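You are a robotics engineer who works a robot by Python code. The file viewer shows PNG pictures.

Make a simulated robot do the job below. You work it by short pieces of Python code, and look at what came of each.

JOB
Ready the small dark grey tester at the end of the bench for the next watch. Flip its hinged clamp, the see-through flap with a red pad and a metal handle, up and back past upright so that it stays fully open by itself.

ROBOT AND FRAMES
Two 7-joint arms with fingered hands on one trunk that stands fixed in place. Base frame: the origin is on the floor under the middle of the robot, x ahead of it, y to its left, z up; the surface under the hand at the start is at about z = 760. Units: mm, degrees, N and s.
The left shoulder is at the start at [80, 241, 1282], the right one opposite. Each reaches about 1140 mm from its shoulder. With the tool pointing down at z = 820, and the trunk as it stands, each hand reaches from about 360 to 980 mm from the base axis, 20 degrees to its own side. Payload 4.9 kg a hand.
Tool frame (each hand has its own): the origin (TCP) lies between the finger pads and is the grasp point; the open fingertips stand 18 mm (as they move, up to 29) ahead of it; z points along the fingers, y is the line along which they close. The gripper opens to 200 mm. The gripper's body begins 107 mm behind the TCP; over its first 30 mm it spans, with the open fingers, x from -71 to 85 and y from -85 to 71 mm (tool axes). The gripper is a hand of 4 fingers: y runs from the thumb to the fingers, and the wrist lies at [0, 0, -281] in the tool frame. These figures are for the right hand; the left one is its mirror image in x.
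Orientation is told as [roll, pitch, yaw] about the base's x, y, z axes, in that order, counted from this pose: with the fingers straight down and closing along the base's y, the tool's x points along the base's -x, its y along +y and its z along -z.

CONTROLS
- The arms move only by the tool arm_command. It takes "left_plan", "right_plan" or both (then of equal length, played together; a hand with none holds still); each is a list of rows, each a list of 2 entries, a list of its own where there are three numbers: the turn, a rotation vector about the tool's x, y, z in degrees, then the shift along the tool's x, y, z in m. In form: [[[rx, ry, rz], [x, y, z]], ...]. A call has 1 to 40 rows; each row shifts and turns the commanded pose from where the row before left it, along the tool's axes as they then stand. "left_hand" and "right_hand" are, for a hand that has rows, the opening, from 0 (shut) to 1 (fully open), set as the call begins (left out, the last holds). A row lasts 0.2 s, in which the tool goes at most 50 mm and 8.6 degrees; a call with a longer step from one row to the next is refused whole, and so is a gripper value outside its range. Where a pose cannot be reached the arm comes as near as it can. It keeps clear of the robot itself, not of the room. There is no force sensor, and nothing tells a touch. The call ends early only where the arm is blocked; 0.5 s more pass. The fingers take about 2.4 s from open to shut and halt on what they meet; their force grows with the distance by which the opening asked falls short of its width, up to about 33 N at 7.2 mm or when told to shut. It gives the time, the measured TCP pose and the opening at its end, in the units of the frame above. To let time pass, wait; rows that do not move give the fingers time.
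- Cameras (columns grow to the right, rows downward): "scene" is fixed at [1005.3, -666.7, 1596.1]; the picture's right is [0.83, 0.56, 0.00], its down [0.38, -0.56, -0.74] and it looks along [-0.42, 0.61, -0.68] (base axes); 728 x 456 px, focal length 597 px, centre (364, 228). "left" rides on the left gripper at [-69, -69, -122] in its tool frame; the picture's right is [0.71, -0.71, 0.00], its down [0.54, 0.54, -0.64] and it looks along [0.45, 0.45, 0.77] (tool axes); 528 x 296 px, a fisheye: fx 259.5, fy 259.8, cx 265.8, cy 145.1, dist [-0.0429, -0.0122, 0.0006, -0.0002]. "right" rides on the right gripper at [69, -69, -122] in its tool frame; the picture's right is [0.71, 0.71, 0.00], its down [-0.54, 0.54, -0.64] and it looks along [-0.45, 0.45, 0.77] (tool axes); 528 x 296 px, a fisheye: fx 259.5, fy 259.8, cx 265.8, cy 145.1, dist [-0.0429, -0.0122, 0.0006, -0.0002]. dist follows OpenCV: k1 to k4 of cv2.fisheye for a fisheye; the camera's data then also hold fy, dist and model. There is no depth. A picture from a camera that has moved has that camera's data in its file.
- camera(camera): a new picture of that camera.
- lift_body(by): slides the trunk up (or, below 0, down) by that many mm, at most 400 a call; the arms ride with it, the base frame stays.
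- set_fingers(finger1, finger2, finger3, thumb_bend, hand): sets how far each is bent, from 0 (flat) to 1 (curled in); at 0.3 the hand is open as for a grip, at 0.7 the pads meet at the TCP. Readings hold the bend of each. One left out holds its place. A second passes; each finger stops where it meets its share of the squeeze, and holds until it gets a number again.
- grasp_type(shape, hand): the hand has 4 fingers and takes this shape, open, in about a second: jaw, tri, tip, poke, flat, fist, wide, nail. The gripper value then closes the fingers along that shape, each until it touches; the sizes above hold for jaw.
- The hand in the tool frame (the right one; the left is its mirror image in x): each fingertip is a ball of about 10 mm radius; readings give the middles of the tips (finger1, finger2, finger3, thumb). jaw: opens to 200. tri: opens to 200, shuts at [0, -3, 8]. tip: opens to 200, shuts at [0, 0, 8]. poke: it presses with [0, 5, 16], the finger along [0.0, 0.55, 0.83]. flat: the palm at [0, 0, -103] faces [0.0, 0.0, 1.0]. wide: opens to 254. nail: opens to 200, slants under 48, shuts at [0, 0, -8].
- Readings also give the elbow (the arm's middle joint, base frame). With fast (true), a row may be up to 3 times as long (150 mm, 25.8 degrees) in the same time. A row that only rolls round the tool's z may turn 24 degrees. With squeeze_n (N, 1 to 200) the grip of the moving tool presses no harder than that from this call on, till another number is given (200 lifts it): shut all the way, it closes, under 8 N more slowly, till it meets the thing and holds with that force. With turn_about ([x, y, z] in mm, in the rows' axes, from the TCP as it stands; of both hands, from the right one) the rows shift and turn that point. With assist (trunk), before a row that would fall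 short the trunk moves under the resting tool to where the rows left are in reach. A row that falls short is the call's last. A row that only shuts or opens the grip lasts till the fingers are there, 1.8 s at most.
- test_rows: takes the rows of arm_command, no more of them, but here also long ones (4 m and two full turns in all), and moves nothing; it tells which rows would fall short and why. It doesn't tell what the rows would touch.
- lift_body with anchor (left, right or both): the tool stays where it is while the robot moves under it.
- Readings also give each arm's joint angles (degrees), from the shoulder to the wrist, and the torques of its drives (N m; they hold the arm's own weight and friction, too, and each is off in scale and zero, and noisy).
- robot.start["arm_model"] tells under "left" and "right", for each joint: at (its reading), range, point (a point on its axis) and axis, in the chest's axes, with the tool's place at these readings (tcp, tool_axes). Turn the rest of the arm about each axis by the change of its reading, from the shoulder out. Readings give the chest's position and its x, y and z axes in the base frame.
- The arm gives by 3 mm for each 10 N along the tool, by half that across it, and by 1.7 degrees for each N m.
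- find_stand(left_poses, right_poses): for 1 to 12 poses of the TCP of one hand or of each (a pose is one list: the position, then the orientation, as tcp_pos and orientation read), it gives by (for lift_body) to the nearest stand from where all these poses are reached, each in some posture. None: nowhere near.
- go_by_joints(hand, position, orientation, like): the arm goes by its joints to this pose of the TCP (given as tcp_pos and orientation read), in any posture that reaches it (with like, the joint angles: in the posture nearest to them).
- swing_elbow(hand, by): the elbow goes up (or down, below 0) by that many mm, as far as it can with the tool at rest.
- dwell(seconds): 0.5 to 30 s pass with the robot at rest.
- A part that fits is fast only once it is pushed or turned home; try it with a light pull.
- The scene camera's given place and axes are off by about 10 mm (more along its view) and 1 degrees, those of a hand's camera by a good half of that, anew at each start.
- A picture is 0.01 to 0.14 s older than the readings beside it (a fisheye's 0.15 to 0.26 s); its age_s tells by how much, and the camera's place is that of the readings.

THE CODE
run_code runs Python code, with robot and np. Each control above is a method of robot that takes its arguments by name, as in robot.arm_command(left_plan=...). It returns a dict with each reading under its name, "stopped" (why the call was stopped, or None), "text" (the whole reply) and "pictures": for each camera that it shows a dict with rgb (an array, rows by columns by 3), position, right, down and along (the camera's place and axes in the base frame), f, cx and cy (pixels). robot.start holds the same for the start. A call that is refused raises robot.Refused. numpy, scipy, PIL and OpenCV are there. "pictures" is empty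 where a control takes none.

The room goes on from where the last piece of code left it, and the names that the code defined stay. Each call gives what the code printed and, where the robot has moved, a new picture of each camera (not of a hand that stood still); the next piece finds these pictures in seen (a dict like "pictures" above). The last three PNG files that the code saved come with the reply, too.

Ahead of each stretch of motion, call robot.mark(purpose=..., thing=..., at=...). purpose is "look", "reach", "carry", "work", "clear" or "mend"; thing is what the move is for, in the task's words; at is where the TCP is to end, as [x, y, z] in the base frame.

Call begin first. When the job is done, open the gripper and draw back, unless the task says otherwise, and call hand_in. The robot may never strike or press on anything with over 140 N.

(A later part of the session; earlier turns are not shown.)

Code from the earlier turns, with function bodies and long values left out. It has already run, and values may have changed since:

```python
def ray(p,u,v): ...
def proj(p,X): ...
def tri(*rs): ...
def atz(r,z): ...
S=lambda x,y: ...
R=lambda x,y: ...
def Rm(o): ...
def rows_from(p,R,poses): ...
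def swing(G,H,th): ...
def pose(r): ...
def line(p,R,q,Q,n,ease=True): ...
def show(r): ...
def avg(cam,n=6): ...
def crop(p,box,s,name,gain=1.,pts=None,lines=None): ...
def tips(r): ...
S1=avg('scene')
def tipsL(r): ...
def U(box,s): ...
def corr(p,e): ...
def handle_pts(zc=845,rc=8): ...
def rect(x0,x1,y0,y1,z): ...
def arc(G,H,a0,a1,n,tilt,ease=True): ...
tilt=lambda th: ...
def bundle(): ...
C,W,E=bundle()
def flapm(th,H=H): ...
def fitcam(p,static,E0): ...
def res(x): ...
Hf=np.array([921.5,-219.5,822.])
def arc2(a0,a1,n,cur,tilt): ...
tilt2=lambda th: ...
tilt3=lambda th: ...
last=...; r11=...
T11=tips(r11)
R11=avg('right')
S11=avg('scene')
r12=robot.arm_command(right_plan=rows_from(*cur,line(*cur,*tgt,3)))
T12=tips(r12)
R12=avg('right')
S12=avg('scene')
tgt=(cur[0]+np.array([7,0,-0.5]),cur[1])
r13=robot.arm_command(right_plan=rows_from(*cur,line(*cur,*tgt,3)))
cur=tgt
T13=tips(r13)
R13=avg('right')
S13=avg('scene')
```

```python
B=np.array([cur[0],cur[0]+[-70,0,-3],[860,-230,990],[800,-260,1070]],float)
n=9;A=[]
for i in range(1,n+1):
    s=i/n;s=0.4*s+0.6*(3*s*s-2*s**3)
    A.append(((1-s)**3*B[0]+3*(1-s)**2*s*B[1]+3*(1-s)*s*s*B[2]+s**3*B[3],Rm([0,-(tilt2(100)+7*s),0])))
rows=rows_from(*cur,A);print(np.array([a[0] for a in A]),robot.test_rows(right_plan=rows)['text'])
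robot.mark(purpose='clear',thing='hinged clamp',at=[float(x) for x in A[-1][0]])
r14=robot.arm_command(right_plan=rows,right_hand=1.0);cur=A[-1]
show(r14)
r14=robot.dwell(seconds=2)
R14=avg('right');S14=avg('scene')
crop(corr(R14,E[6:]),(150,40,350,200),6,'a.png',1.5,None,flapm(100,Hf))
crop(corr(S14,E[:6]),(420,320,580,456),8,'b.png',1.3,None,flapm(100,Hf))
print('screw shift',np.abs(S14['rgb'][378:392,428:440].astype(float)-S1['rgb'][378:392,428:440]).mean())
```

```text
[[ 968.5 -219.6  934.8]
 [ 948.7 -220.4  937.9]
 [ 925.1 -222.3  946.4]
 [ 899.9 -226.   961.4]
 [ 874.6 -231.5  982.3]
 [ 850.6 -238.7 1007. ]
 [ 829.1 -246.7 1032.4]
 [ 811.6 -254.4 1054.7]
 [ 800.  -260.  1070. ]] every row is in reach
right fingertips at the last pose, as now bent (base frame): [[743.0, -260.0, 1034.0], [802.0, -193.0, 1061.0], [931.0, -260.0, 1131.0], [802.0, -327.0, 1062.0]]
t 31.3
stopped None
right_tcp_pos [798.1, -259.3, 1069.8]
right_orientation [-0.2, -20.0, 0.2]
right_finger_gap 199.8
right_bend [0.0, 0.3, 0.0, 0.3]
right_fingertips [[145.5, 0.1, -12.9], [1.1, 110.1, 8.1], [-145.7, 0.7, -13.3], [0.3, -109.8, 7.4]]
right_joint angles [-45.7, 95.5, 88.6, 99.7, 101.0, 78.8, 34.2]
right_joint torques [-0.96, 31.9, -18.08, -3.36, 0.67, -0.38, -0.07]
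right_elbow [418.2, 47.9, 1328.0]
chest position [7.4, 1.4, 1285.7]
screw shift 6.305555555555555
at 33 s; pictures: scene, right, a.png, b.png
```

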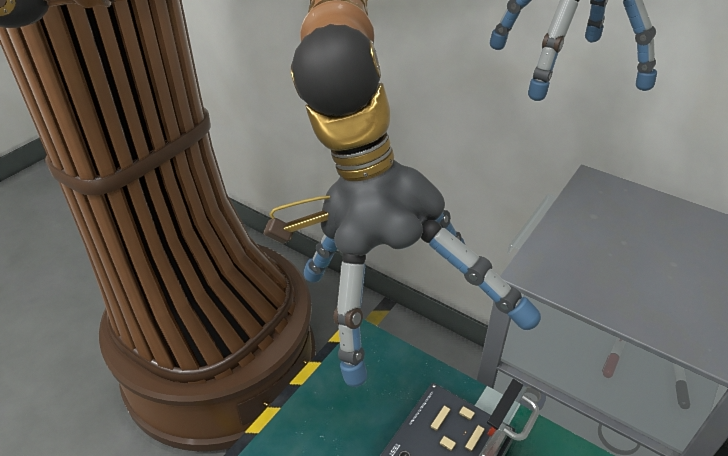

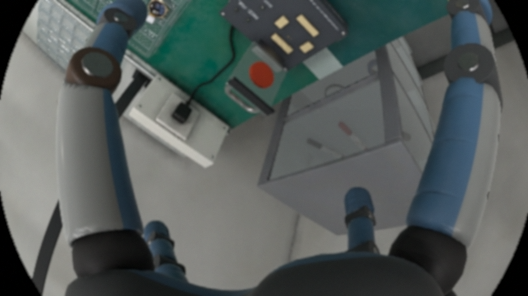

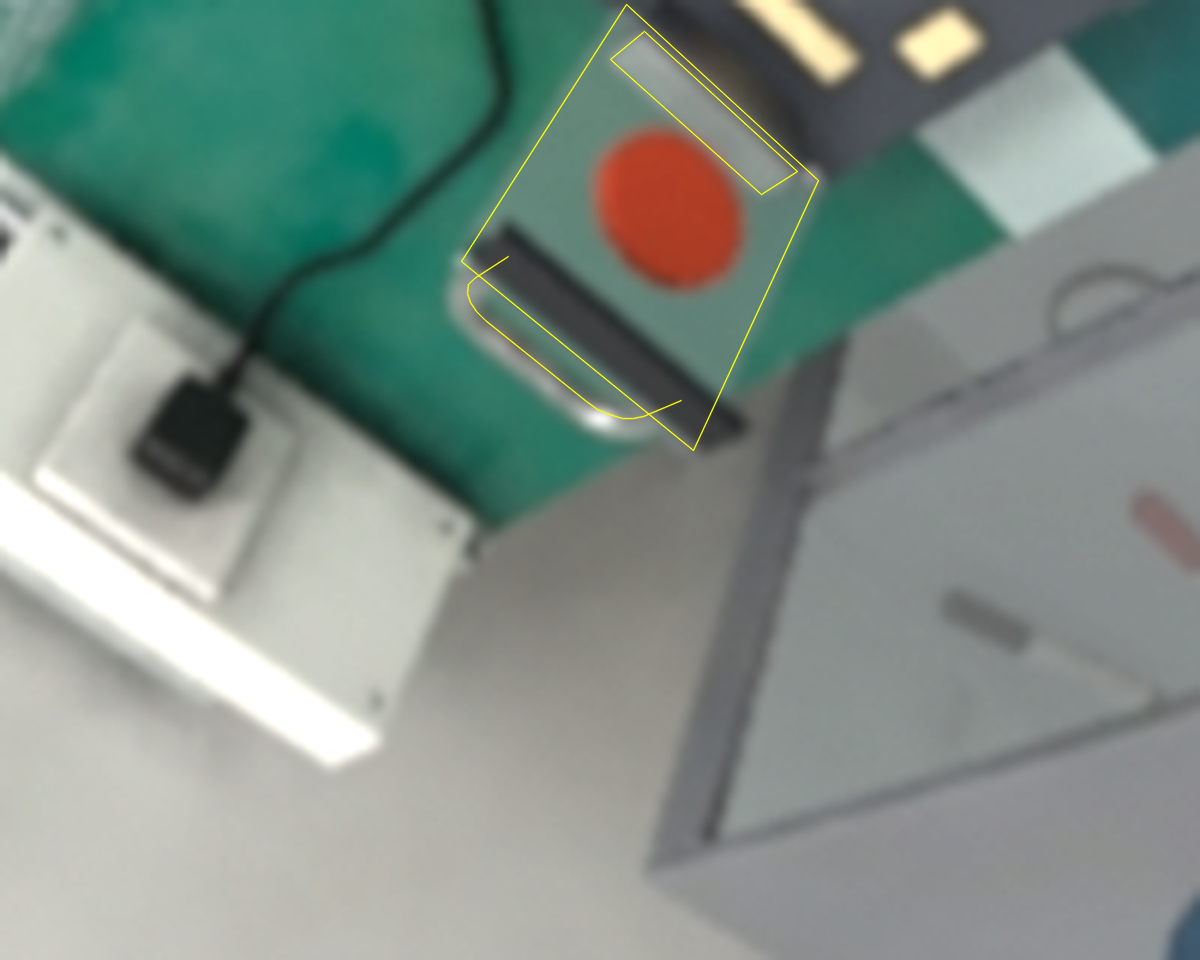

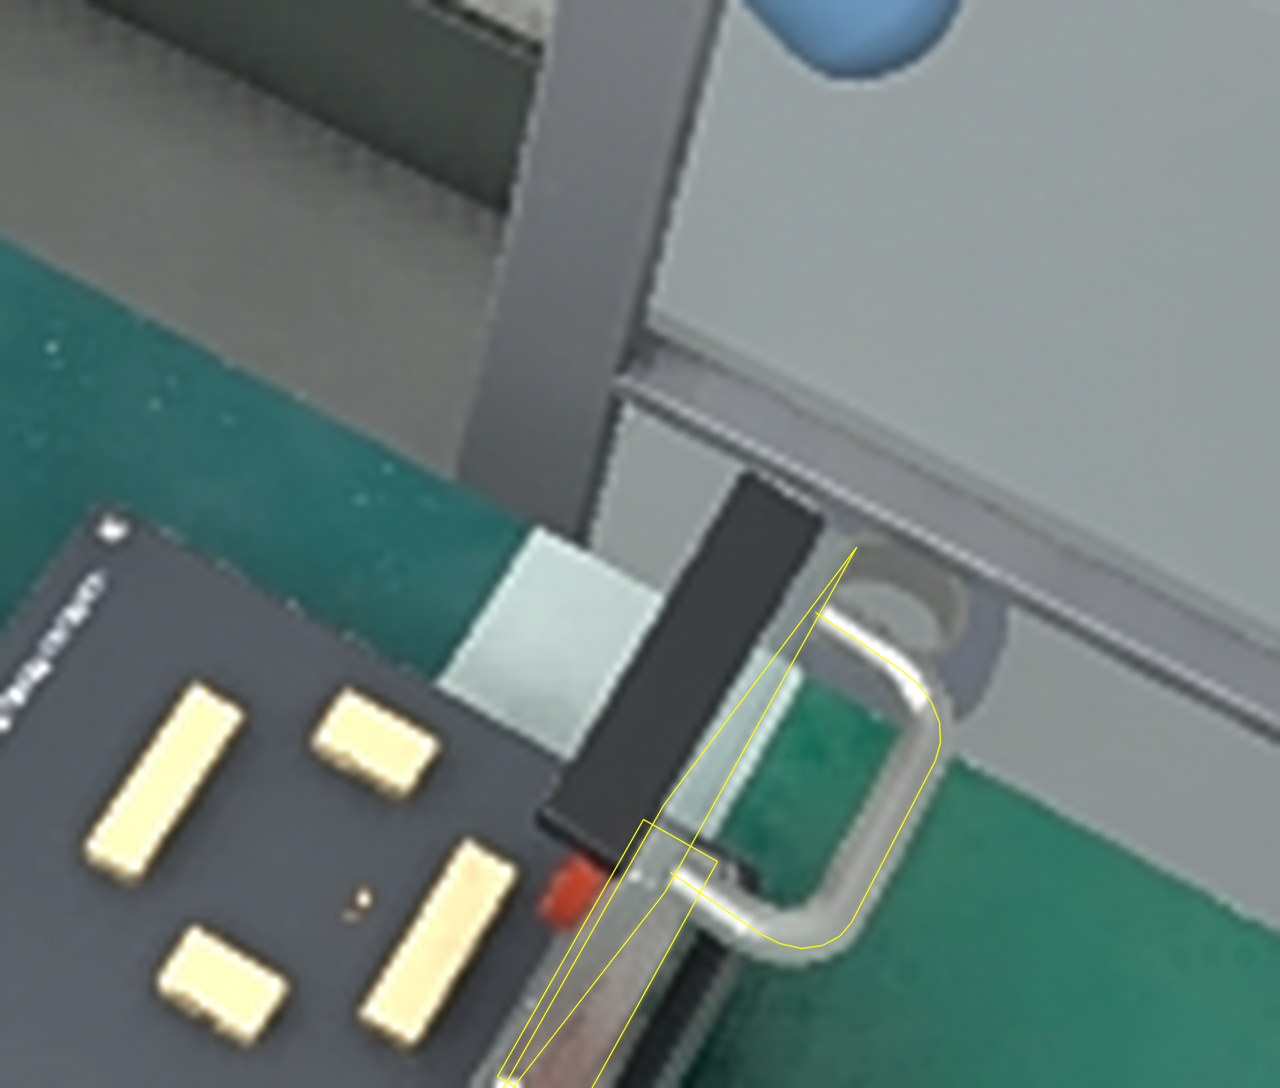

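Request:
hand_in()

```text
Handed in.
```

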